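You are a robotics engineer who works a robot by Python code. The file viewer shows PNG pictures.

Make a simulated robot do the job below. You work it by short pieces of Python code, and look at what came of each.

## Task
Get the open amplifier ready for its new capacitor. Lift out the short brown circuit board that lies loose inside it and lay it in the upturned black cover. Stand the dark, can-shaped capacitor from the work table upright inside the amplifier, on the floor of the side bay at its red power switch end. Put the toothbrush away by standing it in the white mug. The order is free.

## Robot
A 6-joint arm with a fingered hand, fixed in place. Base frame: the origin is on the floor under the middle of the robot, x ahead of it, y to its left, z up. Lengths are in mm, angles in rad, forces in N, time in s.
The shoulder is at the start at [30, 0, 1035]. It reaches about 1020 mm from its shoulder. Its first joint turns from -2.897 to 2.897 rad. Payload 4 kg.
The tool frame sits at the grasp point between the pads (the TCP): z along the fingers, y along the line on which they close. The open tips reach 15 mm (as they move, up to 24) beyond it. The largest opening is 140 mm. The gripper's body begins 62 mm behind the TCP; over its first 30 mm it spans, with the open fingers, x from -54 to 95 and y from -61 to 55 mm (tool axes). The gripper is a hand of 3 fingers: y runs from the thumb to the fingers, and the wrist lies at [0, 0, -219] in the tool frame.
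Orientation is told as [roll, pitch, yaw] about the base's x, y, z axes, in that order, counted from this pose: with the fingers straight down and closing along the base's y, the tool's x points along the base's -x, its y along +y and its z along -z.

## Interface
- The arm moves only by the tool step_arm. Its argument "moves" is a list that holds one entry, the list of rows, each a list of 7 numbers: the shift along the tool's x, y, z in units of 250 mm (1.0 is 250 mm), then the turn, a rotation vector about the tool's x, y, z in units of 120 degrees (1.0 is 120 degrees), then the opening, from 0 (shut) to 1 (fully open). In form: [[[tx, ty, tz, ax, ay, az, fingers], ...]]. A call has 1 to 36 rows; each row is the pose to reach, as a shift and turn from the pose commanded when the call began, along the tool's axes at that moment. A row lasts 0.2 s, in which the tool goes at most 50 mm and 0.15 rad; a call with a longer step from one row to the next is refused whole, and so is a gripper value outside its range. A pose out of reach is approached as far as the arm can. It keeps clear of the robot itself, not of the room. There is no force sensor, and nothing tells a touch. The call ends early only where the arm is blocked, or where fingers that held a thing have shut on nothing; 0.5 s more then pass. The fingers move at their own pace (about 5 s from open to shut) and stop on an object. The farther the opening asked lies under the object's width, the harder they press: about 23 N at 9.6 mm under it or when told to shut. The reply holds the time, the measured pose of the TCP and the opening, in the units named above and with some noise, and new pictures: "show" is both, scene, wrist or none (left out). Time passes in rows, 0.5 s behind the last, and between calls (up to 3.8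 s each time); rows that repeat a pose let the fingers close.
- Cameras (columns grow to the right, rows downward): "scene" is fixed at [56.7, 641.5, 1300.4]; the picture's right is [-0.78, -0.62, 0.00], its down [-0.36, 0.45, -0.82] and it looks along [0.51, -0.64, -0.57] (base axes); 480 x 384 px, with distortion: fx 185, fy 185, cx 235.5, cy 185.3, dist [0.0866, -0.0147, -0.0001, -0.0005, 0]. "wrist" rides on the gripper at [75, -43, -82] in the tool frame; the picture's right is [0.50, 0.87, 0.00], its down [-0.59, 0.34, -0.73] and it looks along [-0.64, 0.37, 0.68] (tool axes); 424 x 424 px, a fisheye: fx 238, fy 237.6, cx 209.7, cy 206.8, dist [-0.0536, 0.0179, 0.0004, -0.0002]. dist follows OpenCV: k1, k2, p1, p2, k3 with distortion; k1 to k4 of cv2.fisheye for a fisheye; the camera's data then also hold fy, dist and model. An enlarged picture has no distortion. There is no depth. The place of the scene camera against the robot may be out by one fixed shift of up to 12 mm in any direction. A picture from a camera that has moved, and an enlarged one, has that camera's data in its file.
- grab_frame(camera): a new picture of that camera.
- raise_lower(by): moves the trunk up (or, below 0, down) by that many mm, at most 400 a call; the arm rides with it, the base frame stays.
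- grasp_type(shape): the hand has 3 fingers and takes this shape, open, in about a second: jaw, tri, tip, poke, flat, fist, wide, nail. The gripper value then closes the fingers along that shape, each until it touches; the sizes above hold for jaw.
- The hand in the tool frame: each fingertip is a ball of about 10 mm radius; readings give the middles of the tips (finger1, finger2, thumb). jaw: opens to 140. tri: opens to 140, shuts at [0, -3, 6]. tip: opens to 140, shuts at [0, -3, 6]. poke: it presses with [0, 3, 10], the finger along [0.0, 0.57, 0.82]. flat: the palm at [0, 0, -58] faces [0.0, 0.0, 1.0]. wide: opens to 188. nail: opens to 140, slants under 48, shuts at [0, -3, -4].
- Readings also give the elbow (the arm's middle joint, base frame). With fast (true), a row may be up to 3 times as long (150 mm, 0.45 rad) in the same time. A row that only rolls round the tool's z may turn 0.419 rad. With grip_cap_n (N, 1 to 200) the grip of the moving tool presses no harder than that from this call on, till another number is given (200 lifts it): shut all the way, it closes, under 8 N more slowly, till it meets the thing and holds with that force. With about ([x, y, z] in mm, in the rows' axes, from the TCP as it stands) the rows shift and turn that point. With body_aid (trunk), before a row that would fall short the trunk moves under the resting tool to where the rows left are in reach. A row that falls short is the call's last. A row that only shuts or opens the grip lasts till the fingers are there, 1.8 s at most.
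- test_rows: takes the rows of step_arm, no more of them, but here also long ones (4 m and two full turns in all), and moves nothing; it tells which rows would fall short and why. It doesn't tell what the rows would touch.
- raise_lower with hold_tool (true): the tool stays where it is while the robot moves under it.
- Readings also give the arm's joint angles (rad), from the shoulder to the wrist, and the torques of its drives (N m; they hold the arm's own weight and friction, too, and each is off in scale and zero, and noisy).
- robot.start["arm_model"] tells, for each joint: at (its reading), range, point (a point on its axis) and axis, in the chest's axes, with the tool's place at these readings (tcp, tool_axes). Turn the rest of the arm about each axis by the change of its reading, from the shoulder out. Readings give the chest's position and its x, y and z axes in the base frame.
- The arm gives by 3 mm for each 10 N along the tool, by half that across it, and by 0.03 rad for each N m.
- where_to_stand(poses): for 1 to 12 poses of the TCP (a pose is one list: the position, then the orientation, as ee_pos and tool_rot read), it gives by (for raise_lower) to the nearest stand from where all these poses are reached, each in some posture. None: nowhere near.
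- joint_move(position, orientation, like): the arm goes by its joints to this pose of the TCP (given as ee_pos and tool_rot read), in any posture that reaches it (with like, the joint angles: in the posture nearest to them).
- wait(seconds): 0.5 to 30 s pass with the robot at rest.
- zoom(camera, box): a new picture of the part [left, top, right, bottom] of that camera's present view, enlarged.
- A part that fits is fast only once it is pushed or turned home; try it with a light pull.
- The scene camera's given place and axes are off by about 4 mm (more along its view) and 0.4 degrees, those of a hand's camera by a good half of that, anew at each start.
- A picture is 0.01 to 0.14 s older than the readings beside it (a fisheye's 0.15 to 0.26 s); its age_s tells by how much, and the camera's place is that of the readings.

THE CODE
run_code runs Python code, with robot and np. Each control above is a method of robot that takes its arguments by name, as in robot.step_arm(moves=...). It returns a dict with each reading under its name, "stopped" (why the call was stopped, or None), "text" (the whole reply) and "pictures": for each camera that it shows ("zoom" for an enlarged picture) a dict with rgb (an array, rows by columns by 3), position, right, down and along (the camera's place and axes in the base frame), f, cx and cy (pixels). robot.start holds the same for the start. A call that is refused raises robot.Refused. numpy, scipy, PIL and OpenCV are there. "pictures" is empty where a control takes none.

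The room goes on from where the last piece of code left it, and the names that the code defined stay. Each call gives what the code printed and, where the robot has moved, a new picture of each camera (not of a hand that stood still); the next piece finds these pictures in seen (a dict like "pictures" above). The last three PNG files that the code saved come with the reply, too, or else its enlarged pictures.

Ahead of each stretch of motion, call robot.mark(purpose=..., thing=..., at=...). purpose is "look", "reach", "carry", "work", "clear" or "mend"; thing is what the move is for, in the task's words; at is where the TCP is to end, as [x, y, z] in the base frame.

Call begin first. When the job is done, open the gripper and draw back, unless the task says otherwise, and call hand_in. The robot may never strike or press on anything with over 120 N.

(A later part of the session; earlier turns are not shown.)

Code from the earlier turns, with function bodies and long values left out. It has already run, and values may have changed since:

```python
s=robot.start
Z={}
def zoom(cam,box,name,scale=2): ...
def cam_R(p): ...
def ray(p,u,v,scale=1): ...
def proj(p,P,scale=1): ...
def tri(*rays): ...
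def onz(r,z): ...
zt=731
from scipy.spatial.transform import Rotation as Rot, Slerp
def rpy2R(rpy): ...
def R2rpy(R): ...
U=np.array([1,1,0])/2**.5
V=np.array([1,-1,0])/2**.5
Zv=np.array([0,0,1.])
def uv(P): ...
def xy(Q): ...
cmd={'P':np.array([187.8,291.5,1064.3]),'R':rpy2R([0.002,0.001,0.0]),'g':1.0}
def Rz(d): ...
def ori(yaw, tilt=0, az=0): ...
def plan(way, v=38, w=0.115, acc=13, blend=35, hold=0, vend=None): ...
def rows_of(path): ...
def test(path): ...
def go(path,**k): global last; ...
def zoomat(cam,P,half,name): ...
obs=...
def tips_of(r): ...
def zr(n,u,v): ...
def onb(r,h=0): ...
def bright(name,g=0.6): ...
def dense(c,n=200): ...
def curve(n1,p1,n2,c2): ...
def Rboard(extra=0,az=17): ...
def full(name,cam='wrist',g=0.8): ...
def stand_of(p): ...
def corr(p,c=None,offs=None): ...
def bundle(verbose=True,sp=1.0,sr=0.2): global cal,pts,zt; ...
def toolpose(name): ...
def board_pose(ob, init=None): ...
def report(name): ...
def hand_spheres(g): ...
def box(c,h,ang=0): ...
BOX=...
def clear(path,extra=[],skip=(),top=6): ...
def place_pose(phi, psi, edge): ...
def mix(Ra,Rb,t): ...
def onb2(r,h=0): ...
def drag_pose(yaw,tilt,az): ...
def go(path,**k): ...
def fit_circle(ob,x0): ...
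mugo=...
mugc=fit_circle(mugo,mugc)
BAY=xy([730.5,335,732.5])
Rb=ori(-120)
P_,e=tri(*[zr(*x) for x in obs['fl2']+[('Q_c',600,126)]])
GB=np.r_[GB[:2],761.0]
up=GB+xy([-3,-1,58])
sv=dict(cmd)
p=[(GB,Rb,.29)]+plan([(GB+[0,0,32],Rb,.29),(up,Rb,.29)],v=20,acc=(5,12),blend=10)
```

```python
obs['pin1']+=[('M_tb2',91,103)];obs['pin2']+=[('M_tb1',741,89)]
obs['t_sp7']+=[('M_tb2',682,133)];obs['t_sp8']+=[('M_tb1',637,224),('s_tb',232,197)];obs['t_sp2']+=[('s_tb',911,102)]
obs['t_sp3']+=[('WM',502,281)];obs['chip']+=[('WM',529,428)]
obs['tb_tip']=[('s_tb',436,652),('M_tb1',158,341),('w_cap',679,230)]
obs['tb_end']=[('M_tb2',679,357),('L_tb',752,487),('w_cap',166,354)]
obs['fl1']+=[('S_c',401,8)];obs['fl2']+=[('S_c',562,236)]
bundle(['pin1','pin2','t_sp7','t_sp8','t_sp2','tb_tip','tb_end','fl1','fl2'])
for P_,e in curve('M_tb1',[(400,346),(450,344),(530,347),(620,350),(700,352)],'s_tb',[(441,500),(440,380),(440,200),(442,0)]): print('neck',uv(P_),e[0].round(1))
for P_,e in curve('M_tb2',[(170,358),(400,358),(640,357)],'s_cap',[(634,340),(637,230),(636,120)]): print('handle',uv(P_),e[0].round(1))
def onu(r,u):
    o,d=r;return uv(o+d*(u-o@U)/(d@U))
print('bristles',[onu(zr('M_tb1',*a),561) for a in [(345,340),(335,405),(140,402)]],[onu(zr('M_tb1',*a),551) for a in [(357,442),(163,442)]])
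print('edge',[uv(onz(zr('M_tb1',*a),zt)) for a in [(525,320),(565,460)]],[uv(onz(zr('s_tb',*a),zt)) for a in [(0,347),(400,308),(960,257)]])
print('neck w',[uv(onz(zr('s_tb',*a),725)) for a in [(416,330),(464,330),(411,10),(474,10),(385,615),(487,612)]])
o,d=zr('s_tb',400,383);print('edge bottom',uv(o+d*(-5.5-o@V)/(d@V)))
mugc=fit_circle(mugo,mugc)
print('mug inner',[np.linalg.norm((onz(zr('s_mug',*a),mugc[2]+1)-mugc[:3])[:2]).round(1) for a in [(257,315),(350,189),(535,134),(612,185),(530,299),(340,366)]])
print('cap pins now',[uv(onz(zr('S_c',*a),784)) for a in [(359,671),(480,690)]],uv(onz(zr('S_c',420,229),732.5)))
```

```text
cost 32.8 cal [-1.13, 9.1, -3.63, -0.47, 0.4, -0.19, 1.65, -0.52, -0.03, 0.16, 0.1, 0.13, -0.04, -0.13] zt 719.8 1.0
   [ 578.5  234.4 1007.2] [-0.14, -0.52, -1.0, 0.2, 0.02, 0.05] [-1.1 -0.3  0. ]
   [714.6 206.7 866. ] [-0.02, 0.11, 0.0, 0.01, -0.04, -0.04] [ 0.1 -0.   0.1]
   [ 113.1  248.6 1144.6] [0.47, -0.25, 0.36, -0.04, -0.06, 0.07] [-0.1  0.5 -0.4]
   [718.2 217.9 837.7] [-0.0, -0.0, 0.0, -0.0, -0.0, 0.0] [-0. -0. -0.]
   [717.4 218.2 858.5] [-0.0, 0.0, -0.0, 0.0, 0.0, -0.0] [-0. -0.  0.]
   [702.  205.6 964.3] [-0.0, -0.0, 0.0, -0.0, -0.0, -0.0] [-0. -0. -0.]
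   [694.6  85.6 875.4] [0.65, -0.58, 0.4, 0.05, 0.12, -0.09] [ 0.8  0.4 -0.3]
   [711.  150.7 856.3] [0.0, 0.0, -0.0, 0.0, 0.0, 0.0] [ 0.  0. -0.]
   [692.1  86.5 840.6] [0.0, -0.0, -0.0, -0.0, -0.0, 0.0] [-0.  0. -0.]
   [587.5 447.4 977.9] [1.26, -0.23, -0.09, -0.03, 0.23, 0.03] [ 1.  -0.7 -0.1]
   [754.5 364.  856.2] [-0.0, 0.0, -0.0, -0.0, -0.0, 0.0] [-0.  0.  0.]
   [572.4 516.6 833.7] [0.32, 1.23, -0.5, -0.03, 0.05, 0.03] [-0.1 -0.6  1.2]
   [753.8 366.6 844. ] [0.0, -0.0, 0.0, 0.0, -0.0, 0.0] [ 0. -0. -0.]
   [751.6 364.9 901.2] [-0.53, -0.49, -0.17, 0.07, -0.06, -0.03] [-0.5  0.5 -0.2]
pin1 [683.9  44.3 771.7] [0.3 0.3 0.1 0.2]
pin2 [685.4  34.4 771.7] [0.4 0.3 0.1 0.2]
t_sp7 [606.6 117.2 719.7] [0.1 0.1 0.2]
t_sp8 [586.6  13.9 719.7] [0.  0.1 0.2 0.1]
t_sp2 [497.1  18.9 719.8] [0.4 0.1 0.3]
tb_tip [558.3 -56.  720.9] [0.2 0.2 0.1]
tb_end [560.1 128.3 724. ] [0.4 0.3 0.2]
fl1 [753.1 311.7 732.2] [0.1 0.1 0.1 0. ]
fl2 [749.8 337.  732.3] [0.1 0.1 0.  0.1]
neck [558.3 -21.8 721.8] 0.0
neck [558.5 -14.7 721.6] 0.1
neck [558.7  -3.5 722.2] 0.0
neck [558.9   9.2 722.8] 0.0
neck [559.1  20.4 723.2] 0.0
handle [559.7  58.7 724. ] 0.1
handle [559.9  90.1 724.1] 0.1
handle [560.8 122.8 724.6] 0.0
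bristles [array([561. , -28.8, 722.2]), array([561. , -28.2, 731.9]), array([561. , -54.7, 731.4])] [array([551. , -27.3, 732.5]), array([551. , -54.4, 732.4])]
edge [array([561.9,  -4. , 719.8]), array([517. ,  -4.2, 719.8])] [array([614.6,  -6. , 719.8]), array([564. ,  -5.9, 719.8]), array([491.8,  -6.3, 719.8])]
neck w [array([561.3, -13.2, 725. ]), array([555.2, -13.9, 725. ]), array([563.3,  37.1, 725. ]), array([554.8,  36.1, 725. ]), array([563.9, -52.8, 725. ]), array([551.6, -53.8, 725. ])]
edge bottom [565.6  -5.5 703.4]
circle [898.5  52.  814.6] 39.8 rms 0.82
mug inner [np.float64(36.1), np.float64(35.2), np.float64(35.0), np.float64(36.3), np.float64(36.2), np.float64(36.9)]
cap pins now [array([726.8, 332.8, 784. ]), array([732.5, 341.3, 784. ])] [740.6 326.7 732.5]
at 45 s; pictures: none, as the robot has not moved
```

```python
BOX['table']=box([900,280,712],[560,285.5,8.5]);BOX['mug']=box([898.3,52,767.5],[40,40,47.5]);BOX['cap']=box([729.6,337,758],[15,15,26])
def Rtb(pitch): return ori(-135,90-pitch,-45)
Rn=Rtb(20);print(uv(Rn.T).round(2).tolist())
NECK=xy([558.4,-18.5,722.4]);GN=NECK-5*Rn[:,2]
PRE=GN+xy([0,-62,8])
p=plan([(xy([715,320,925]),mix(Rb,Rn,.08),.29),(xy([640,110,915]),mix(Rb,Rn,.45),.29),(xy([562,-95,790]),Rn,.29),(PRE,Rn,.29)],v=42,acc=(14,7),blend=[70,110,45])
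test(p);clear(p);clear([(GN,Rn,g) for g in(.29,.15,.04)],top=4);test([(GN,Rn,.29)])
print(robot.where_to_stand(poses=[[*GN,*R2rpy(Rn)],[*PRE,*R2rpy(Rn)]])['text'])
print(np.array([uv(x[0]) for x in p]).round())
print('wrist',PRE-219*Rn[:,2])
```

```text
[[1.0, -0.0, -0.0], [0.0, 0.34, 0.94], [-0.0, 0.94, -0.34]]
19 rows: would fall short: row 15, 16, 17, 18, 19 (row 15: joint 5 at its end (1 is at the shoulder); short by 6.0 mm and 0.017 rad; no clear posture reaches the last pose from here; it does with the tool turned by [0.192, 0.192, 0.0] rad about the base axes; with body_aid the robot looks for a place from which the rows are in reach)
fingertips at the last pose, as now bent (base frame): [[361.0, 466.0, 743.0], [323.0, 428.0, 744.0], [330.0, 459.0, 700.0]]
[(('tip', 'ampfront'), (28.2, 5)), (('knuckle', 'ampfront'), (33.4, 1)), (('dist', 'ampfront'), (33.6, 5)), (('tip', 'cap'), (34.0, 0)), (('dist', 'trafo'), (35.5, 0)), (('knuckle', 'trafo'), (38.8, 0))]
[(('tip', 'table'), (2.4, 2)), (('dist', 'table'), (9.3, 2)), (('knuckle', 'table'), (23.1, 2)), (('prox', 'table'), (42.1, 2))]
1 rows: every row is in reach
fingertips at the last pose, as now bent (base frame): [[405.0, 422.0, 735.0], [367.0, 384.0, 736.0], [374.0, 415.0, 692.0]]
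by: None
[[726. 332. 833.]
 [723. 329. 860.]
 [716. 317. 893.]
 [707. 296. 914.]
 [695. 265. 922.]
 [682. 226. 921.]
 [668. 188. 918.]
 [654. 150. 912.]
 [641. 113. 902.]
 [627.  77. 889.]
 [614.  42. 873.]
 [601.   9. 853.]
 [589. -25. 833.]
 [576. -59. 812.]
 [567. -80. 792.]
 [562. -88. 771.]
 [560. -88. 752.]
 [559. -86. 739.]
 [558. -85. 732.]]
wrist [189.1 600.6 807. ]
at 45 s; pictures: scene, wrist
```

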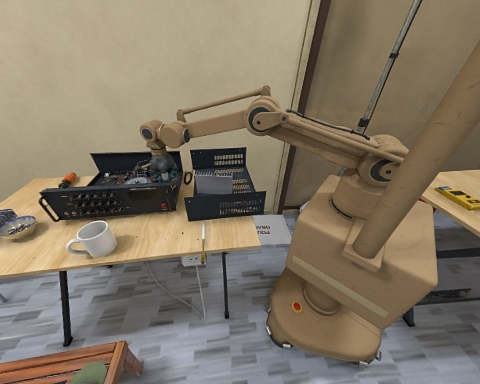

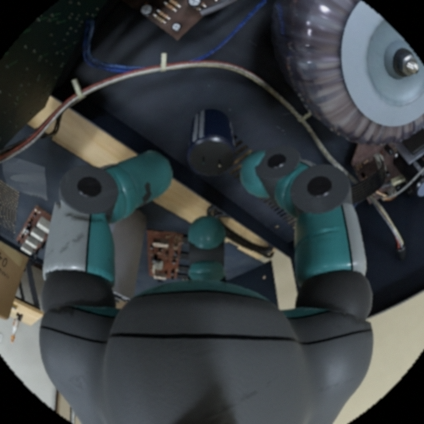

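```python
def ik(P,R):
    W=P-219*R[:,2]-[30,0,1034.5];az=np.arctan2(W[1],W[0]);r=np.hypot(*W[:2]);D=np.linalg.norm(W)
    q2=np.arctan2(r,W[2])-np.arccos(np.clip((364.2**2+D*D-432**2)/(2*364.2*D),-1,1))
    e=np.array([np.cos(az),np.sin(az),0]);t=np.array([-np.sin(az),np.cos(az),0]);z=R[:,2]
    q6=np.arccos(z@e);q5=np.arctan2(z@t,-z[2])
    ax6=np.cross(e,z);ax6/=np.linalg.norm(ax6);q7=np.arctan2(np.cross(ax6,R[:,0])@z,ax6@R[:,0])
    return np.round([-az,q2,q5,q6,q7,D],2).tolist()
print(ik(cmd['P'],cmd['R']))
def Rtb(pitch,sw=9): return ori(-135+sw,90-pitch,-45+sw)
Rn=Rtb(20)
NECK=xy([558.4,-19.5,722.4]);GN=NECK-5*Rn[:,2]
PRE=GN+xy([0,-58,6])
p=plan([(xy([715,320,925]),mix(Rb,Rn,.08),.29),(xy([640,110,915]),mix(Rb,Rn,.45),.29),(xy([562,-86,785]),mix(Rb,Rn,.95),.29),(PRE,Rn,.29)],v=42,acc=(14,7),blend=[70,110,45])
test(p);clear(p);clear([(GN,Rn,g) for g in(.29,.15,.04)],top=4)
for x in p[10:]+[(GN,Rn)]: print(uv(x[0]),ik(*x[:2]))
```

```text
[-0.37, 1.3, 0.0, 1.57, 0.89, 772.46]
19 rows: every row is in reach
fingertips at the last pose, as now bent (base frame): [[361.0, 467.0, 741.0], [329.0, 424.0, 742.0], [331.0, 455.0, 698.0]]
[(('tip', 'ampfront'), (28.3, 5)), (('dist', 'ampfront'), (33.1, 5)), (('knuckle', 'ampfront'), (33.4, 1)), (('tip', 'cap'), (33.8, 0)), (('dist', 'trafo'), (35.4, 0)), (('knuckle', 'trafo'), (38.7, 0))]
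[(('tip', 'table'), (1.9, 2)), (('dist', 'table'), (7.9, 2)), (('knuckle', 'table'), (20.5, 2)), (('prox', 'table'), (38.6, 2))]
[615.5  48.6 872.9] [-0.99, 0.73, -0.74, 1.59, 1.57, 579.9]
[602.6  15.9 852.6] [-1.08, 0.79, -0.84, 1.66, 1.63, 578.34]
[589.7 -16.4 831.1] [-1.16, 0.87, -0.93, 1.74, 1.68, 583.51]
[576.8 -48.8 809.7] [-1.24, 0.96, -1.03, 1.82, 1.71, 595.0]
[567.4 -70.8 789.1] [-1.29, 1.04, -1.1, 1.88, 1.72, 607.7]
[562.1 -80.5 768.3] [-1.32, 1.11, -1.14, 1.91, 1.72, 618.03]
[559.4 -83.1 750.2] [-1.33, 1.17, -1.17, 1.93, 1.72, 625.62]
[558.2 -82.6 736.9] [-1.33, 1.2, -1.19, 1.93, 1.71, 630.62]
[557.7 -82.1 730.1] [-1.33, 1.22, -1.2, 1.94, 1.71, 633.21]
[557.7 -24.1 724.1] [-1.24, 1.19, -1.21, 1.85, 1.68, 609.54]
at 45 s; pictures: scene, wrist
```

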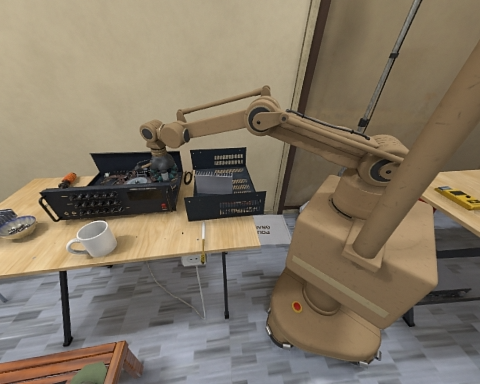

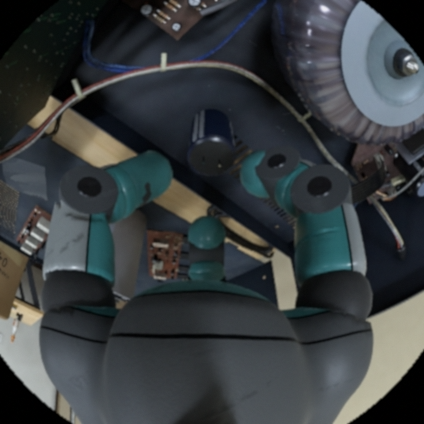

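```python
Z['s_full']=robot.grab_frame(camera='scene')['pictures']['scene'];bright('s_full',.9)
Z['s_start']=s['pictures']['scene'];bright('s_start',.9)
```

```text
at 45 s; pictures: s_full.png, s_start.png
```

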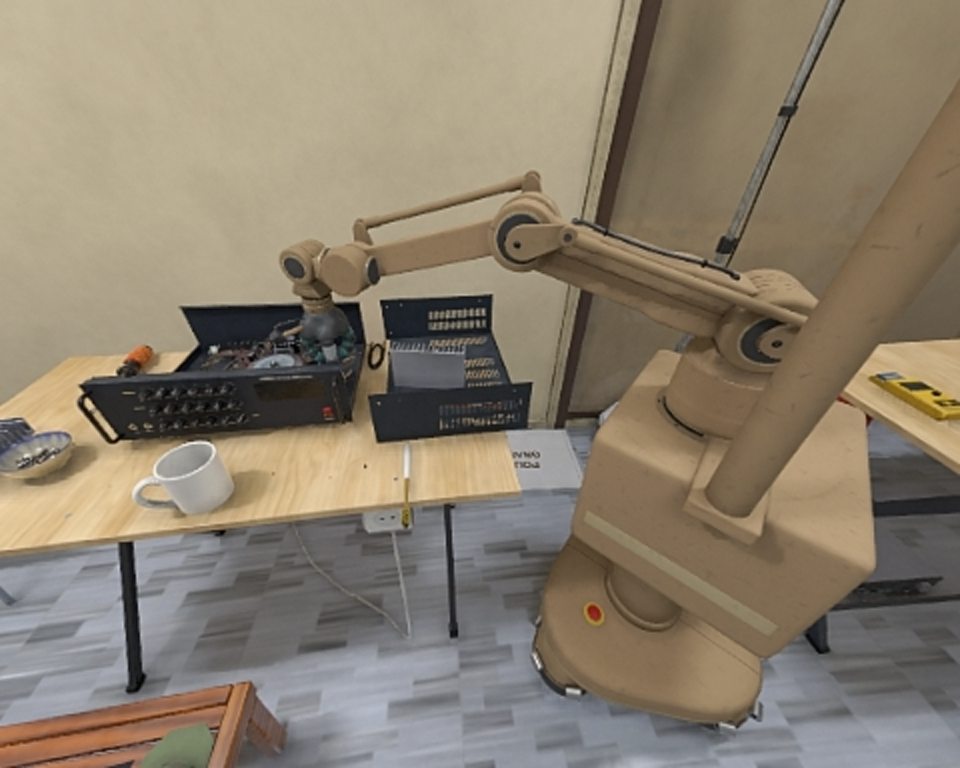

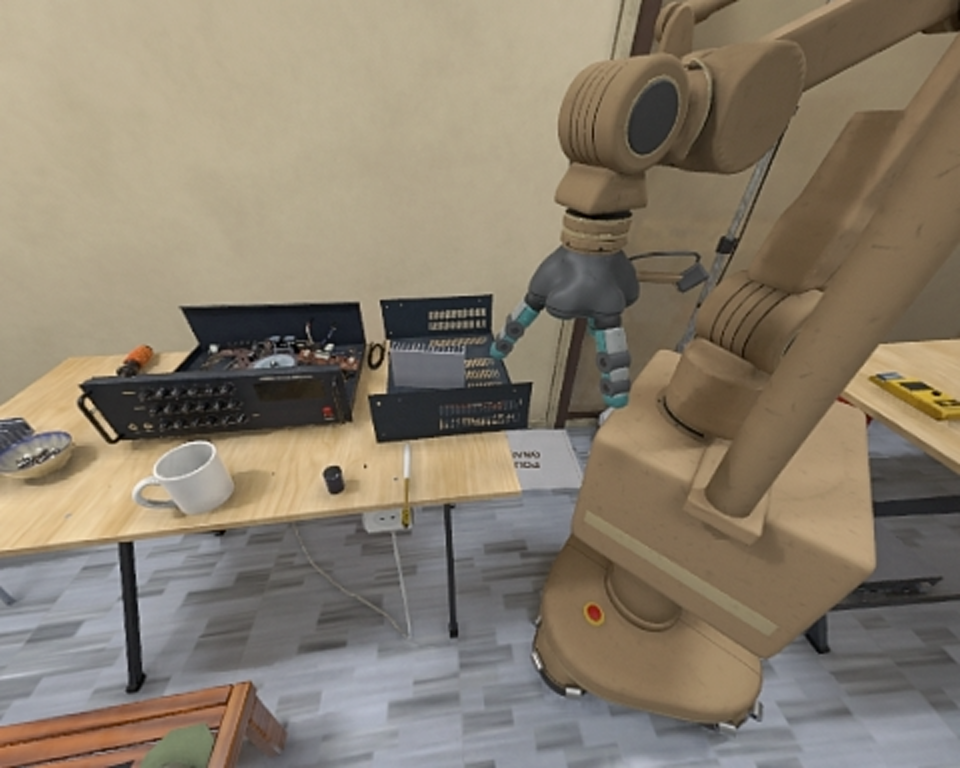

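```python
def plane(pp):
    D=np.array([zr('s_full',*a)[1] for a in pp]);return np.linalg.svd(D)[2][-1]
n1=plane([(707,488),(770,378),(830,280),(900,170),(958,84)]);n2=plane([(752,508),(810,432),(870,355),(920,292),(958,245)])
dm=np.cross(n1,n2);dm/=np.linalg.norm(dm)*np.sign(dm[2]);print(dm.round(2).tolist())
for zb in (850,875,900):
    Mb=onz(zr('s_full',729,498),zb);o=zr('s_full',0,0)[0];print(Mb,abs(n1@(Mb-o)).round(1),abs(n2@(Mb-o)).round(1))
Mb=onz(zr('s_full',729,498),875)
# arm half width from the present picture
e=np.array([np.cos(.37),np.sin(.37),0]);t=np.array([-e[1],e[0],0])
for nm,a,c in [('elbow pin',(516,244),last['elbow']),('shoulder pin',(777,344),[30,0,1034.5])]:
    P_,er=tri(zr('s_full',*a),(np.array(c,float),t));print(nm,(P_-c)@t,er)
for P_,R_,_ in p[-6:]:
    q=ik(P_,R_);e=np.array([np.cos(q[0]),-np.sin(q[0]),0]);S_=np.array([30,0,1034.5]);E=S_+364*(np.sin(q[1])*e+np.cos(q[1])*Zv);W=P_-219*R_[:,2]
    pts_=[S_+(E-S_)*k+[0,0,h] for k in np.linspace(0,1,11) for h in (-40,0,90)]+[E+(W-E)*k for k in np.linspace(0,1,11)]
    dd=[np.linalg.norm(np.cross(x-Mb,dm)) for x in pts_];print(q[0],min(dd).round(),pts_[int(np.argmin(dd))])
```

```text
[0.01, 0.07, 1.0]
[-22.4 170.5 850. ] 26.6 24.5
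[-18.2 197.3 875. ] 25.1 23.1
[-14.  224.2 900. ] 23.6 21.7
elbow pin 71.79105446690096 [0.2 0.2]
shoulder pin 67.09291973999953 [0.5 0.5]
-1.24 113.0 [  88.1  169.2 1119.8]
-1.29 104.0 [  82.2  181.  1105.1]
-1.32 98.0 [  78.5  189.5 1091.6]
-1.33 96.0 [  78.   195.3 1079.7]
-1.33 96.0 [  78.5  197.7 1073.6]
-1.33 96.0 [  78.9  199.2 1069.6]
at 45 s; pictures: none, as the robot has not moved
```

```python
def Rtb(pitch,sw=5): return ori(-195+sw,90-pitch,-45+sw)
Rn=Rtb(21)
NECK=xy([558.4,-18.5,722.4]);GN=NECK-5*Rn[:,2]
PRE=GN+xy([0,-8,42]);Rp=Rtb(26)
p=plan([(xy([715,320,925]),mix(Rb,Rp,.1),.32),(xy([620,95,915]),mix(Rb,Rp,.55),.32),(xy([561,-28,825]),mix(Rb,Rp,.92),.32),(PRE,Rp,.32)],v=42,w=.125,acc=(14,7),blend=[70,90,45])
test(p);clear(p);clear([(GN,Rn,g) for g in(.32,.15,.04)],top=4)
def mast(P_,R_):
    q=ik(P_,R_);W=P_-219*R_[:,2];az=np.arctan2(W[1],W[0]-30);e=np.array([np.cos(az),np.sin(az),0]);S_=np.array([30,0,1034.5]);E=S_+364*(np.sin(q[1])*e+np.cos(q[1])*Zv)
    return round(min(np.linalg.norm(np.cross(S_+(E-S_)*k+[0,0,h]-Mb,dm)) for k in np.linspace(0,1,21) for h in (-40,0,90))-24-70)
for x in p[11:]+[(GN,Rn)]: print(uv(x[0]),ik(*x[:2]),mast(*x[:2]))
print(uv([GN+Rn@c for n_,c,r_ in hand_spheres(.32) if n_=='tip']))
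```

```text
19 rows: every row is in reach
fingertips at the last pose, as now bent (base frame): [[387.0, 404.0, 790.0], [354.0, 396.0, 749.0], [388.0, 438.0, 749.0]]
[(('tip', 'table'), (27.8, 18)), (('tip', 'ampfront'), (29.3, 5)), (('dist', 'table'), (31.6, 18)), (('knuckle', 'ampfront'), (32.3, 1)), (('dist', 'ampfront'), (33.1, 5)), (('tip', 'cap'), (33.3, 0))]
[(('tip', 'table'), (3.4, 2)), (('dist', 'table'), (9.6, 2)), (('knuckle', 'table'), (22.6, 2)), (('prox', 'table'), (40.9, 2))]
[596.   45.  878.3] [-1.02, 0.67, -0.81, 1.53, 2.37, 543.94] 59
[584.3  20.6 860.6] [-1.09, 0.73, -0.89, 1.62, 2.5, 548.25] 47
[572.7  -3.6 842.7] [-1.16, 0.81, -0.96, 1.71, 2.61, 558.0] 35
[565.  -19.3 823.6] [-1.2, 0.88, -1.01, 1.79, 2.68, 569.71] 27
[560.9 -27.  803.5] [-1.22, 0.95, -1.04, 1.84, 2.73, 581.01] 23
[559.  -30.  785.7] [-1.23, 1.01, -1.07, 1.87, 2.76, 590.6] 21
[558.3 -30.8 772.7] [-1.23, 1.05, -1.08, 1.88, 2.77, 597.55] 21
[558.  -31.2 766.2] [-1.23, 1.07, -1.09, 1.89, 2.78, 601.19] 21
[558.  -23.2 724.2] [-1.23, 1.2, -1.18, 1.9, 2.75, 620.15] 20
[[559.5  -6.5 752.5]
 [530.  -21.4 707.1]
 [585.9 -26.3 707.1]]
at 45 s; pictures: scene, wrist
```

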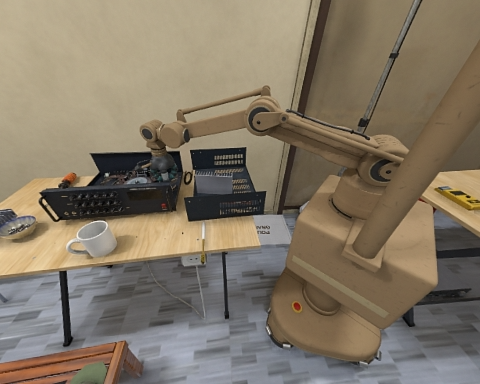

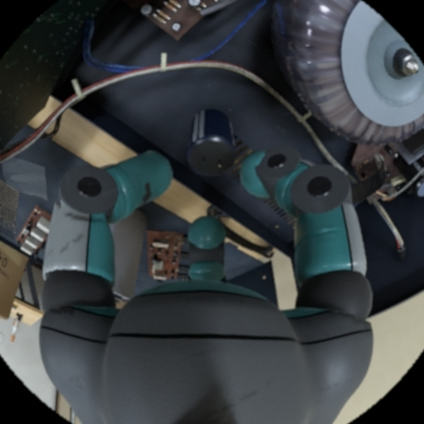

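```python
robot.mark(purpose='reach',thing='toothbrush',at=GN.tolist())
go(p)
full('WT',g=.9)
zoomat('wrist',NECK,75,'T_tb')
zoomat('scene',NECK+[0,0,40],28,'sT');
```

```text
time: 49.4
ee_pos: [370.9, 416.5, 765.4]
tool_rot: [0.805, 0.893, -2.908]
grip_width: 43.6
shape: jaw
fingertips: [[28.0, 16.0, 5.8], [-28.0, 15.5, 5.8], [-0.5, -32.6, 6.2]]
joint angles: [-1.236, 1.197, 0.0, 2.726, -1.094, 1.892, 2.779]
joint torques: [-0.16, -26.52, 0.31, -5.74, -1.04, 0.1, -0.12]
elbow: [141.7, 319.7, 1168.5]
joints allow a turn about the tool's z of: [0.175, -5.76]
trunk travel left (down, up): [-35.0, 555.0]
chest position: [0.3, 0.5, 1034.5]
chest axes: [[1.0, 0.0, -0.0001], [0.0, 1.0, -0.0004], [0.0001, 0.0004, 1.0]]
stopped None err [-1.6 -0.1 -0.8] deg [-0.24, -0.11, 0.27]
T_tb {'position': array([375.3, 509.7, 838.3]), 'right': array([-0. , -0.6,  0.8]), 'down': array([-1. ,  0.1,  0. ]), 'along': array([-0.1, -0.8, -0.6]), 'f': np.float64(572.2), 'cx': np.float64(339.1), 'cy': np.float64(281.7), 'age_s': np.float64(0.212), 'rgb': (424, 424, 3)}
sT {'position': array([  56.7,  641.5, 1300.4]), 'right': array([-0.8, -0.6,  0. ]), 'down': array([-0.4,  0.4, -0.8]), 'along': array([ 0.5, -0.6, -0.6]), 'f': np.float64(1287.4), 'cx': np.float64(462.6), 'cy': np.float64(-257.0), 'age_s': np.float64(0.104), 'rgb': (384, 480, 3)}
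at 49 s; pictures: scene, wrist, WT.png, T_tb.png, sT.png
```

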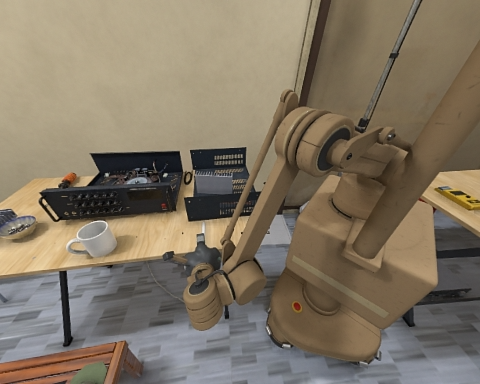

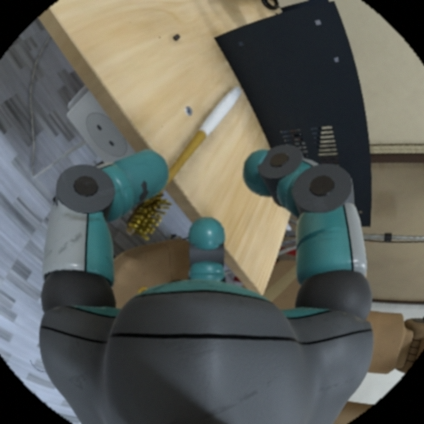

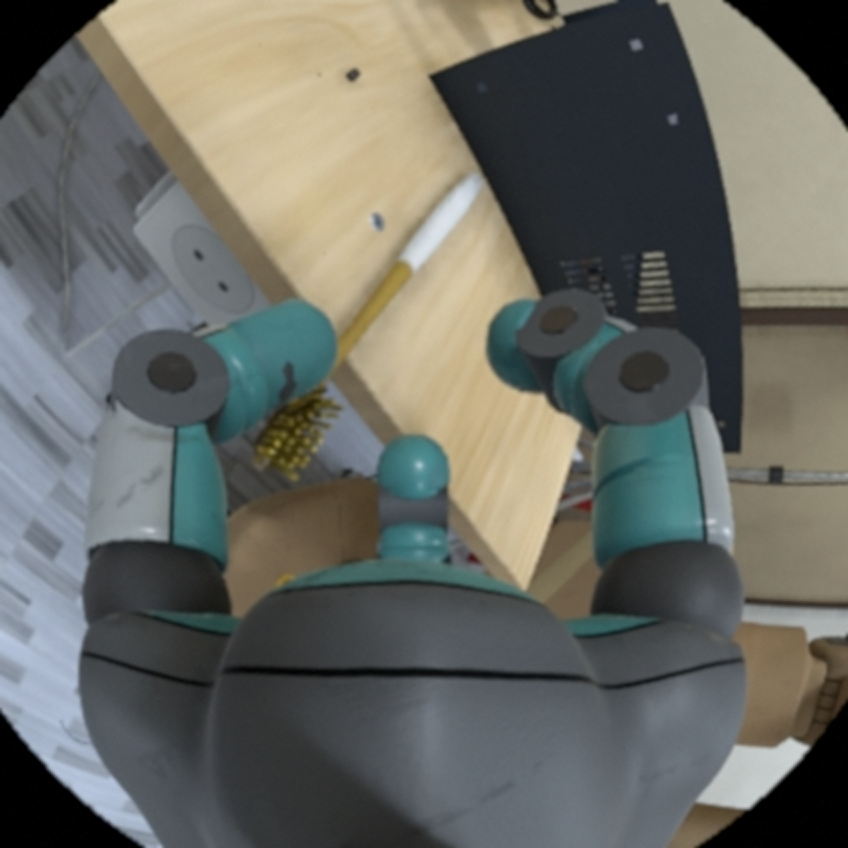

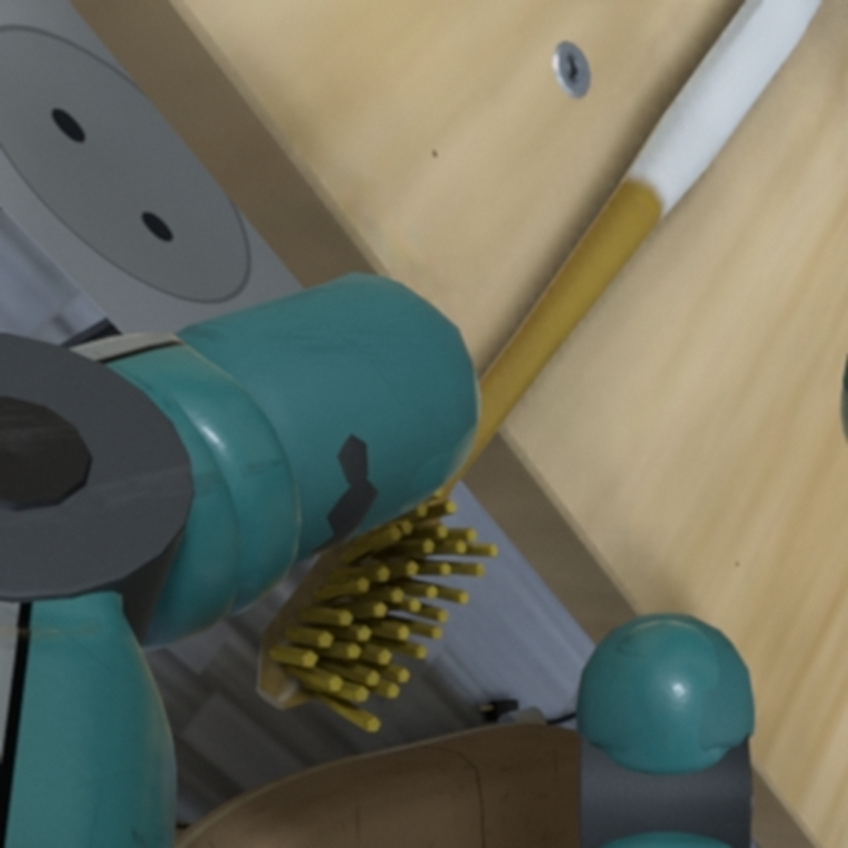

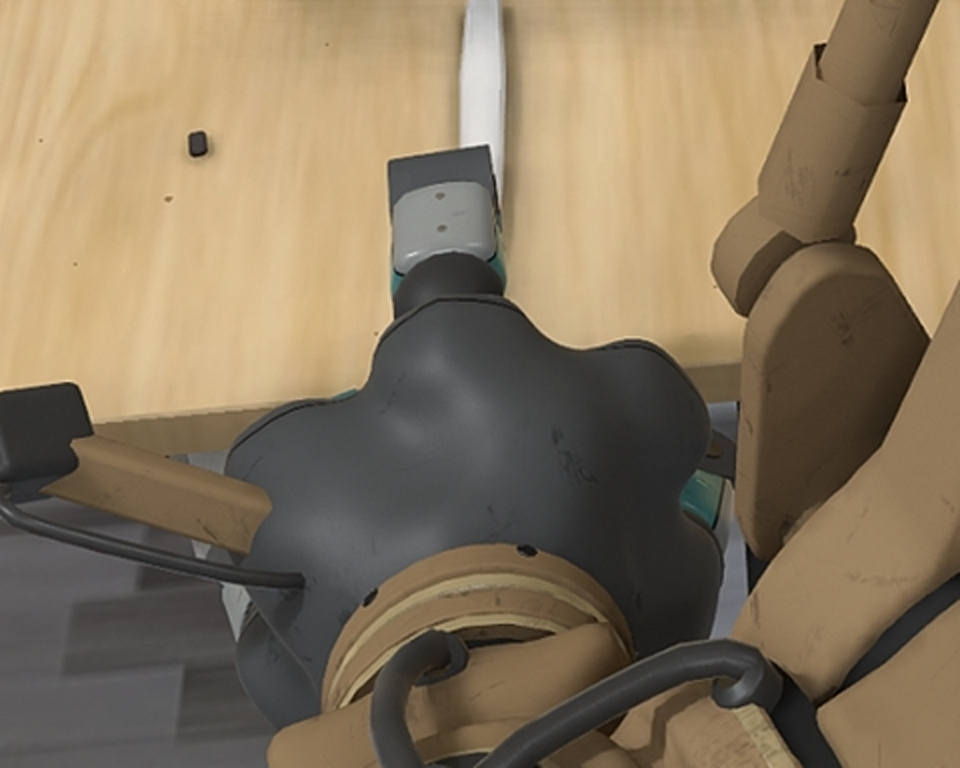

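```python
obs['t_screw']+=[('T_tb',571,70)];obs['t_sp8']+=[('T_tb',435,154)];obs['t_sp2']+=[('T_tb',737,564)];obs['chip']+=[('WT',353,75)];obs['t_cov']+=[('WT',429,76)];obs['tb_tip']+=[('T_tb',270,696)]
bundle(['t_screw','t_sp8','t_sp2','tb_tip','tb_end','t_cov'])
Pt,Rt=toolpose('WT');print('tool offset',uv(Pt-cmd['P']),np.degrees(Rot.from_matrix(Rt@cmd['R'].T).as_rotvec()))
for P_,e in curve('M_tb1',[(400,346),(450,344),(530,347)],'s_tb',[(441,500),(440,380),(440,200),(442,0)]): print('neck',uv(P_),e[0].round(1))
print('edge',[uv(onz(zr('T_tb',*a),zt-.7)) for a in [(168,0),(497,432),(632,612)]])
print('socket',uv(tri(zr('T_tb',157,227),zr('s_tb',256,511))[0]),tri(zr('T_tb',157,227),zr('s_tb',256,511))[1],'bristle',uv(tri(zr('T_tb',494,551),zr('s_tb',479,380))[0]))
```

```text
cost 36.1 cal [-1.07, 9.52, -4.36, -0.47, 0.42, -0.21, 1.78, -0.73, -0.04, 0.16, 0.07, 0.09, -0.05, -0.14] zt 719.1 0.9
   [ 578.5  234.4 1007.2] [-0.05, -0.69, -0.92, 0.2, 0.02, 0.05] [-1.1 -0.2 -0.2]
   [714.6 206.7 866. ] [-0.07, -0.04, 0.18, 0.02, -0.05, -0.04] [ 0.1 -0.  -0.1]
   [ 113.1  248.6 1144.6] [0.65, -0.43, 0.27, -0.03, -0.04, 0.08] [-0.4  0.5 -0.5]
   [718.2 217.9 837.7] [0.0, 0.0, -0.0, -0.0, 0.0, 0.0] [0. 0. 0.]
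   [717.4 218.2 858.5] [0.0, -0.0, -0.0, -0.0, 0.0, -0.0] [-0.  0. -0.]
   [702.  205.6 964.3] [-0.0, 0.0, 0.0, 0.0, 0.0, -0.0] [ 0. -0. -0.]
   [694.6  85.6 875.4] [0.48, -0.41, 0.52, 0.02, 0.09, -0.09] [ 0.7  0.2 -0.4]
   [711.  150.7 856.3] [0.0, -0.0, -0.0, -0.0, 0.0, -0.0] [-0.  0. -0.]
   [692.1  86.5 840.6] [-0.0, -0.0, -0.0, -0.0, -0.0, -0.0] [-0.  0. -0.]
   [587.5 447.4 977.9] [1.23, -0.2, -0.09, -0.02, 0.2, 0.05] [ 1.  -0.7 -0.1]
   [754.5 364.  856.2] [0.0, -0.0, -0.0, 0.0, -0.0, -0.0] [0. 0. 0.]
   [572.4 516.6 833.7] [-0.01, 0.95, -0.28, -0.02, 0.05, 0.04] [-0.3 -0.3  0.9]
   [753.8 366.6 844. ] [-0.0, 0.0, 0.0, 0.0, 0.0, 0.0] [-0. -0. -0.]
   [751.6 364.9 901.2] [-0.57, -0.53, -0.18, 0.07, -0.06, -0.03] [-0.6  0.5 -0.3]
   [375.3 509.7 838.3] [0.83, -0.67, -0.36, 0.08, 0.03, -0.08] [ 0.7 -0.3  0.9]
t_screw [580.   45.8 719. ] [0.4 0.4 0.4 0.3]
t_sp8 [586.4  13.5 718.9] [0.  0.2 0.2 0.  0.2]
t_sp2 [497.   18.6 719.1] [0.4 0.1 0.3 0.1]
tb_tip [558.3 -56.2 720.3] [0.3 0.2 0.1 0.3]
tb_end [560.  128.1 723.3] [0.3 0.2 0.2]
t_cov [623.5 141.8 719.4] [0.4 0.1 0.1 0.3]
tool offset [-1.4 -1.7 -0.8] [-0.4 -0.1  0.3]
neck [558.2 -22.1 721.1] 0.1
neck [558.4 -15.2 720.8] 0.1
neck [558.6  -3.8 721.5] 0.0
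edge [array([618.2,  -6. , 718.4]), array([553.3,  -5.9, 718.4]), array([513.2,  -6.2, 718.4])]
socket [590.3   9.8 654.6] [0. 0.] bristle [552.2 -27.7 732.8]
at 49 s; pictures: none, as the robot has not moved
```

```python
GN=xy([559.2,-18.2,723.0])-5.5*Rn[:,2]
p=plan([(GN+xy([0,-4,12]),Rn,.30),(GN,Rn,.2)],v=11,acc=(7,3),blend=10)
clear(p);robot.mark(purpose='reach',thing='toothbrush',at=GN.tolist())
go(p)
full('WU',g=.9)
zoom('wrist',[130,120,280,270],'U_tb');
```

```text
[(('tip', 'table'), (4.7, 5)), (('dist', 'table'), (10.9, 5)), (('knuckle', 'table'), (24.0, 5)), (('prox', 'table'), (41.7, 5)), (('base', 'table'), (57.5, 5)), (('palm', 'table'), (71.6, 5))]
time: 51.1
ee_pos: [377.9, 412.5, 723.5]
tool_rot: [0.919, 0.938, -2.822]
grip_width: 32.9
shape: jaw
fingertips: [[19.9, 10.7, 4.0], [-19.9, 11.8, 3.7], [0.2, -24.1, 3.6]]
joint angles: [-1.232, 1.346, 0.0, 2.775, -1.18, 1.906, 2.749]
joint torques: [-0.97, -27.12, 0.38, -5.4, -1.09, 0.16, 0.01]
elbow: [148.9, 334.5, 1115.7]
joints allow a turn about the tool's z of: [0.175, -5.76]
trunk travel left (down, up): [-35.0, 555.0]
chest position: [0.4, 0.5, 1034.5]
chest axes: [[1.0, 0.0, -0.0002], [0.0, 1.0, -0.0004], [0.0002, 0.0004, 1.0]]
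stopped None err [-0.7  0.9 -1.5] deg [-0.16, 0.16, 0.0]
U_tb {'position': array([378.6, 507. , 792.1]), 'right': array([-0.1, -0.6,  0.8]), 'down': array([-1. ,  0.1, -0. ]), 'along': array([-0. , -0.8, -0.6]), 'f': np.float64(610.8), 'cx': np.float64(226.3), 'cy': np.float64(247.8), 'age_s': np.float64(0.197), 'rgb': (424, 424, 3)}
at 51 s; pictures: scene, wrist, WU.png, U_tb.png
```

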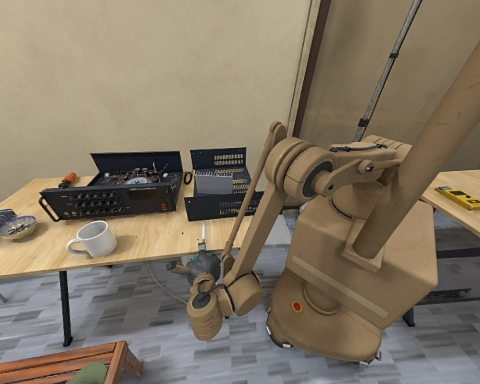

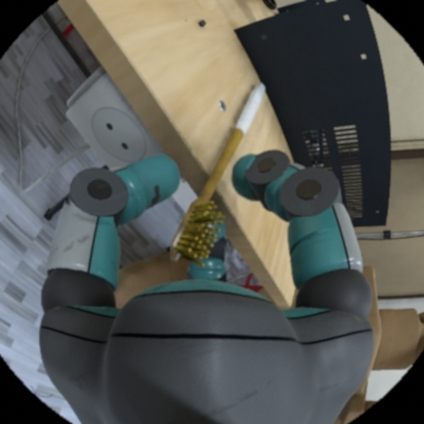

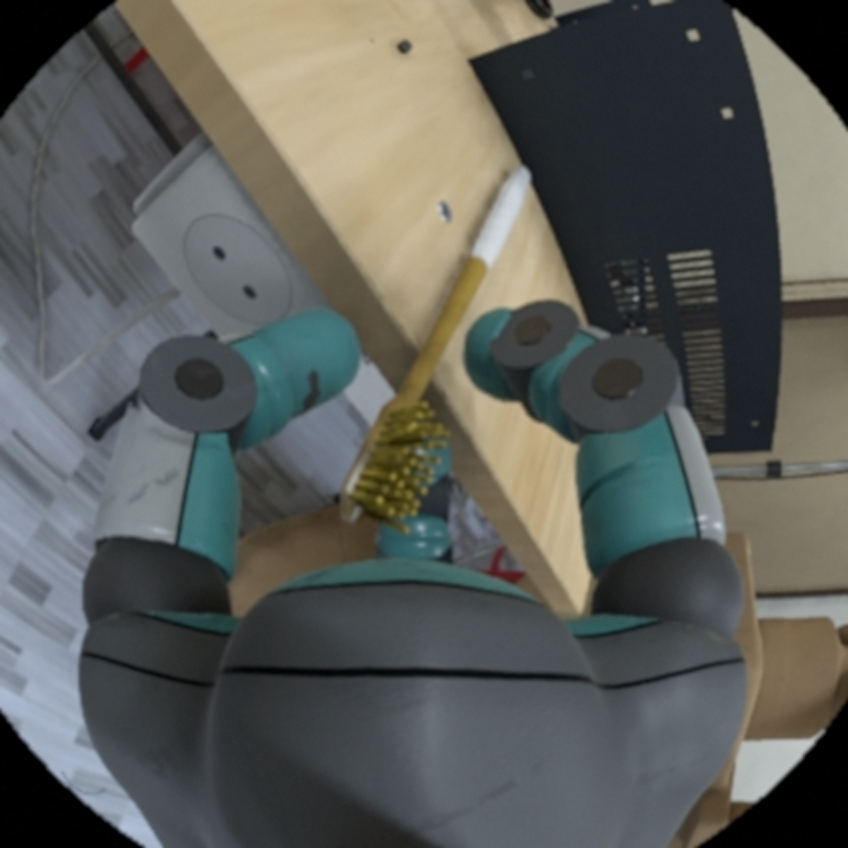

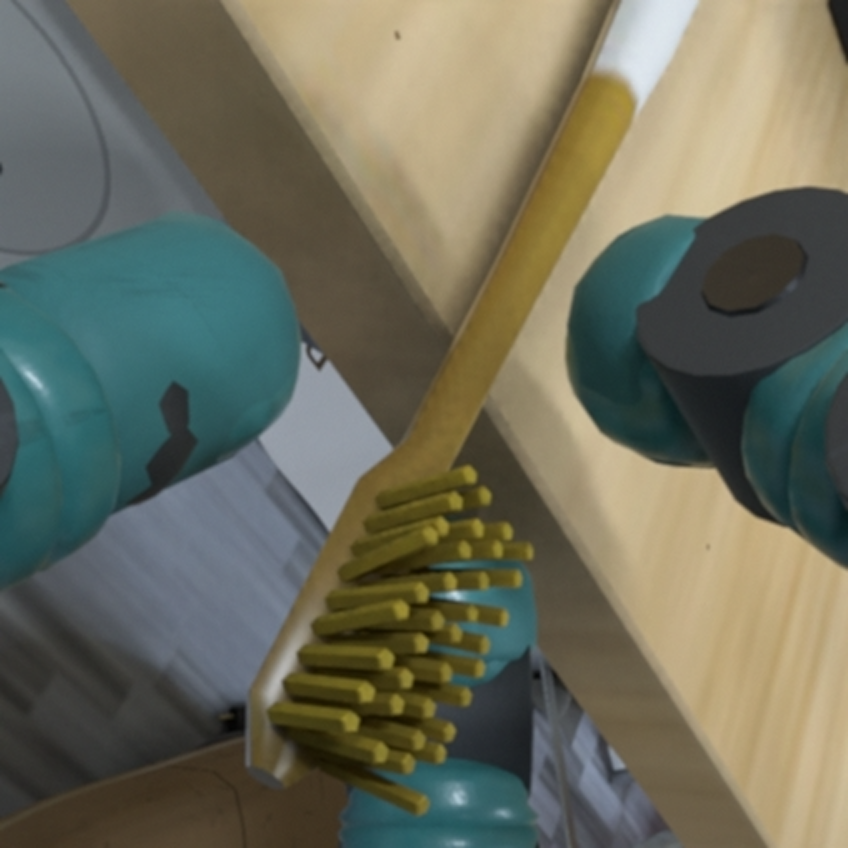

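```python
obs['t_screw']+=[('WU',445,211)];obs['t_sp8']+=[('U_tb',397,35)];obs['t_sp2']+=[('U_tb',708,547)];obs['chip']+=[('WU',404,47)];obs['t_cov']+=[('WU',469,60)];obs['tb_tip']+=[('U_tb',263,777)]
obs['br1']=[('T_tb',494,551),('s_tb',479,380),('U_tb',529,551)]
obs['br2']=[('T_tb',373,723),('s_tb',475,575),('U_tb',421,804)]
bundle(['t_screw','t_sp8','tb_tip','tb_end','br1','br2'])
Pt,Rt=toolpose('WU');print('tool offset',uv(Pt-cmd['P']),'tips centre',uv(Pt+5.5*Rt[:,2]))
for P_,e in curve('U_tb',[(437,432),(460,385),(500,305)],'s_tb',[(441,500),(440,380),(440,200),(442,0)]): print('neck',uv(P_),Rt.T@(P_-Pt),e[0].round(1))
```

```text
cost 38.3 cal [-1.06, 9.64, -4.29, -0.46, 0.42, -0.22, 1.83, -0.73, -0.08, 0.17, 0.07, 0.07, -0.06, -0.13] zt 718.9 0.8
   [ 578.5  234.4 1007.2] [-0.05, -0.73, -0.88, 0.19, 0.02, 0.06] [-1.1 -0.2 -0.2]
   [714.6 206.7 866. ] [-0.1, -0.08, 0.21, 0.02, -0.05, -0.03] [ 0.2 -0.  -0.2]
   [ 113.1  248.6 1144.6] [0.65, -0.44, 0.28, -0.02, -0.04, 0.09] [-0.4  0.5 -0.5]
   [718.2 217.9 837.7] [0.0, 0.0, 0.0, 0.0, -0.0, 0.0] [ 0.  0. -0.]
   [717.4 218.2 858.5] [-0.0, 0.0, -0.0, 0.0, 0.0, -0.0] [-0. -0.  0.]
   [702.  205.6 964.3] [0.0, -0.0, -0.0, -0.0, 0.0, 0.0] [-0. -0.  0.]
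   [694.6  85.6 875.4] [0.48, -0.36, 0.55, 0.01, 0.09, -0.09] [ 0.7  0.1 -0.4]
   [711.  150.7 856.3] [0.0, -0.0, 0.0, 0.0, 0.0, 0.0] [ 0.  0. -0.]
   [692.1  86.5 840.6] [-0.0, 0.0, 0.0, -0.0, -0.0, 0.0] [ 0. -0.  0.]
   [587.5 447.4 977.9] [1.27, -0.17, -0.0, -0.02, 0.21, 0.06] [ 1.  -0.8 -0.1]
   [754.5 364.  856.2] [-0.0, 0.0, -0.0, 0.0, -0.0, 0.0] [-0. -0.  0.]
   [572.4 516.6 833.7] [-0.02, 0.9, -0.25, -0.03, 0.05, 0.02] [-0.3 -0.3  0.8]
   [753.8 366.6 844. ] [-0.0, 0.0, -0.0, 0.0, 0.0, 0.0] [-0.  0.  0.]
   [751.6 364.9 901.2] [-0.58, -0.51, -0.16, 0.07, -0.07, -0.03] [-0.6  0.5 -0.3]
   [375.3 509.7 838.3] [0.91, -0.6, -0.13, 0.09, 0.02, -0.09] [ 0.6 -0.5  0.8]
   [378.6 507.  792.1] [0.0, -0.09, -0.48, 0.01, 0.02, -0.03] [0.1 0.4 0.3]
t_screw [580.   45.9 718.8] [0.4 0.4 0.4 0.3 0.3]
t_sp8 [586.2  13.5 718.8] [0.1 0.3 0.2 0.  0.2 0.1]
tb_tip [558.1 -56.2 720.4] [0.2 0.2 0.1 0.3 0.1]
tb_end [559.9 128.2 723.2] [0.3 0.2 0.2]
br1 [552.1 -27.6 732.9] [0.  0.1 0.1]
br2 [552.3 -54.2 732.5] [0.1 0.1 0.1]
tool offset [-1.4 -0.9 -1.8] tips centre [557.8 -19.1 721.2]
neck [558.3 -16.5 720.9] [0.7 0.1 8.1] 0.1
neck [558.4  -9.8 720.9] [ 2.6  1.7 14.2] 0.1
neck [558.7   2.2 721.2] [ 6.2  4.7 25.4] 0.0
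at 51 s; pictures: none, as the robot has not moved
```

```python
GN=GN+xy([0.3,1.5,1.0])
go([(GN,Rn,.14),(GN,Rn,0.0),(GN,Rn,0.0)],grip_cap_n=7.5)
full('WV',g=.9)
zoom('wrist',[130,120,280,270],'V_tb');
```

```text
time: 52.8
ee_pos: [377.0, 410.6, 725.3]
tool_rot: [0.916, 0.937, -2.826]
grip_width: 4.9
shape: jaw
fingertips: [[9.6, 6.0, 5.9], [-13.6, 7.5, 7.1], [0.3, -10.6, 5.1]]
joint angles: [-1.23, 1.339, 0.0, 2.775, -1.178, 1.906, 2.749]
joint torques: [1.68, -26.31, 0.3, -5.17, -1.62, 0.02, -0.08]
elbow: [149.6, 333.9, 1119.0]
joints allow a turn about the tool's z of: [0.175, -5.76]
trunk travel left (down, up): [-35.0, 555.0]
chest position: [0.1, 0.6, 1034.5]
chest axes: [[1.0, 0.0, 0.0001], [0.0, 1.0, -0.0005], [-0.0001, 0.0005, 1.0]]
stopped None err [-2.9 -0.1 -0.7] deg [-0.08, 0.25, -0.09]
V_tb {'position': array([379.5, 506.3, 794.5]), 'right': array([-0.1, -0.6,  0.8]), 'down': array([-1. ,  0.1, -0. ]), 'along': array([-0. , -0.8, -0.6]), 'f': np.float64(610.8), 'cx': np.float64(226.3), 'cy': np.float64(247.8), 'age_s': np.float64(0.215), 'rgb': (424, 424, 3)}
at 53 s; pictures: scene, wrist, WV.png, V_tb.png
```

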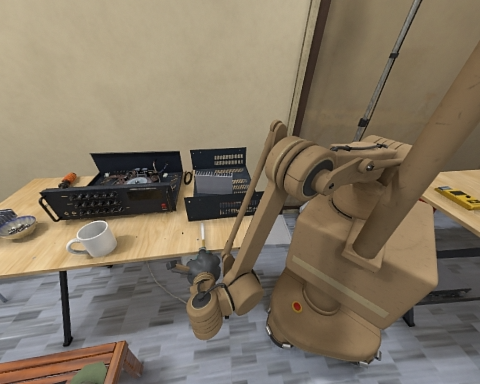

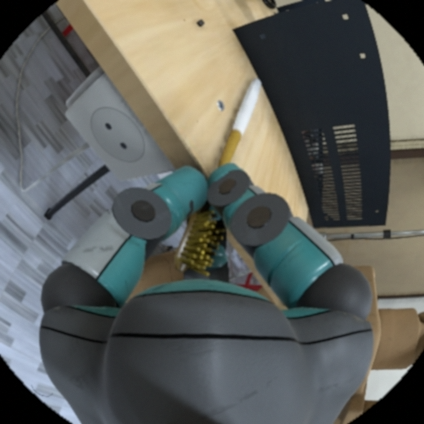

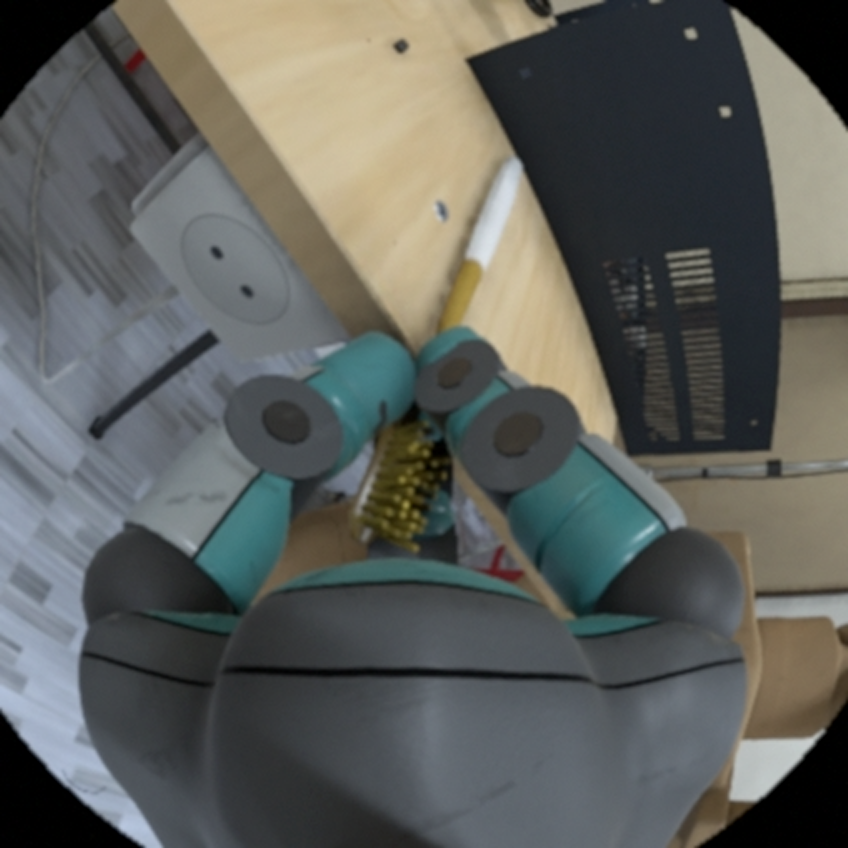

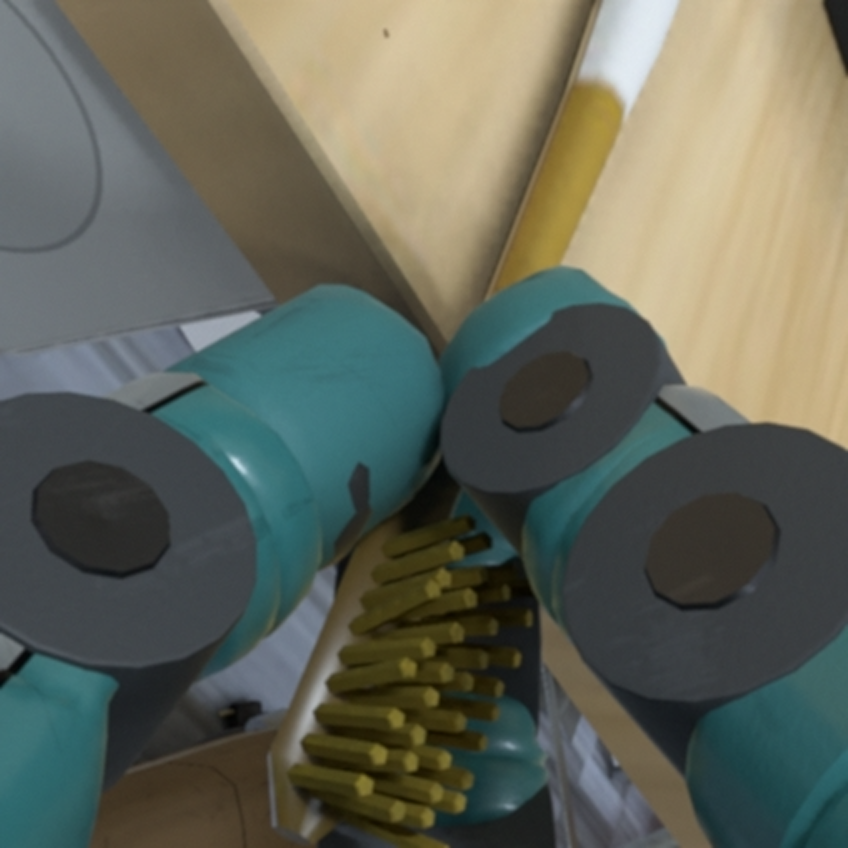

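```python
END=xy([565,126,724]);LB=146
def arc(gam,pitch,back=0):
    R=Rtb(pitch);c=xy([559.5,126-LB*np.cos(np.radians(gam))-back,724+LB*np.sin(np.radians(gam))]);return c-5.5*R[:,2],R,0.0
robot.mark(purpose='carry',thing='toothbrush',at=xy([860,52,865]).tolist())
p=[(GN+xy([0,-3,1.5]),Rn,0.0),arc(2,22,1),arc(4.5,23,1),arc(7.5,24),arc(10,25)]
go(p,grip_cap_n=12)
full('WW',g=.9)
zoom('wrist',[130,120,280,270],'W_tb');
```

```text
time: 54.3
ee_pos: [378.9, 410.1, 751.9]
tool_rot: [0.821, 0.907, -2.898]
grip_width: 5.0
shape: jaw
fingertips: [[9.6, 6.0, 5.9], [-11.6, 6.9, 7.2], [0.3, -10.6, 5.1]]
joint angles: [-1.222, 1.237, 0.0, 2.749, -1.114, 1.885, 2.772]
joint torques: [-1.03, -25.8, 0.21, -5.55, -1.22, 0.19, -0.05]
elbow: [149.2, 323.1, 1154.3]
joints allow a turn about the tool's z of: [0.175, -5.76]
trunk travel left (down, up): [-35.0, 555.0]
chest position: [0.4, 0.5, 1034.5]
chest axes: [[1.0, 0.0, -0.0002], [0.0, 1.0, -0.0004], [0.0002, 0.0004, 1.0]]
stopped None err [-0.3 -1.3  0.2] deg [0.04, -0.26, 0.13]
W_tb {'position': array([382.8, 503.5, 825.3]), 'right': array([-0. , -0.6,  0.8]), 'down': array([-1. ,  0.1, -0. ]), 'along': array([-0.1, -0.8, -0.6]), 'f': np.float64(610.8), 'cx': np.float64(226.3), 'cy': np.float64(247.8), 'age_s': np.float64(0.2), 'rgb': (424, 424, 3)}
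at 54 s; pictures: scene, wrist, WW.png, W_tb.png
```

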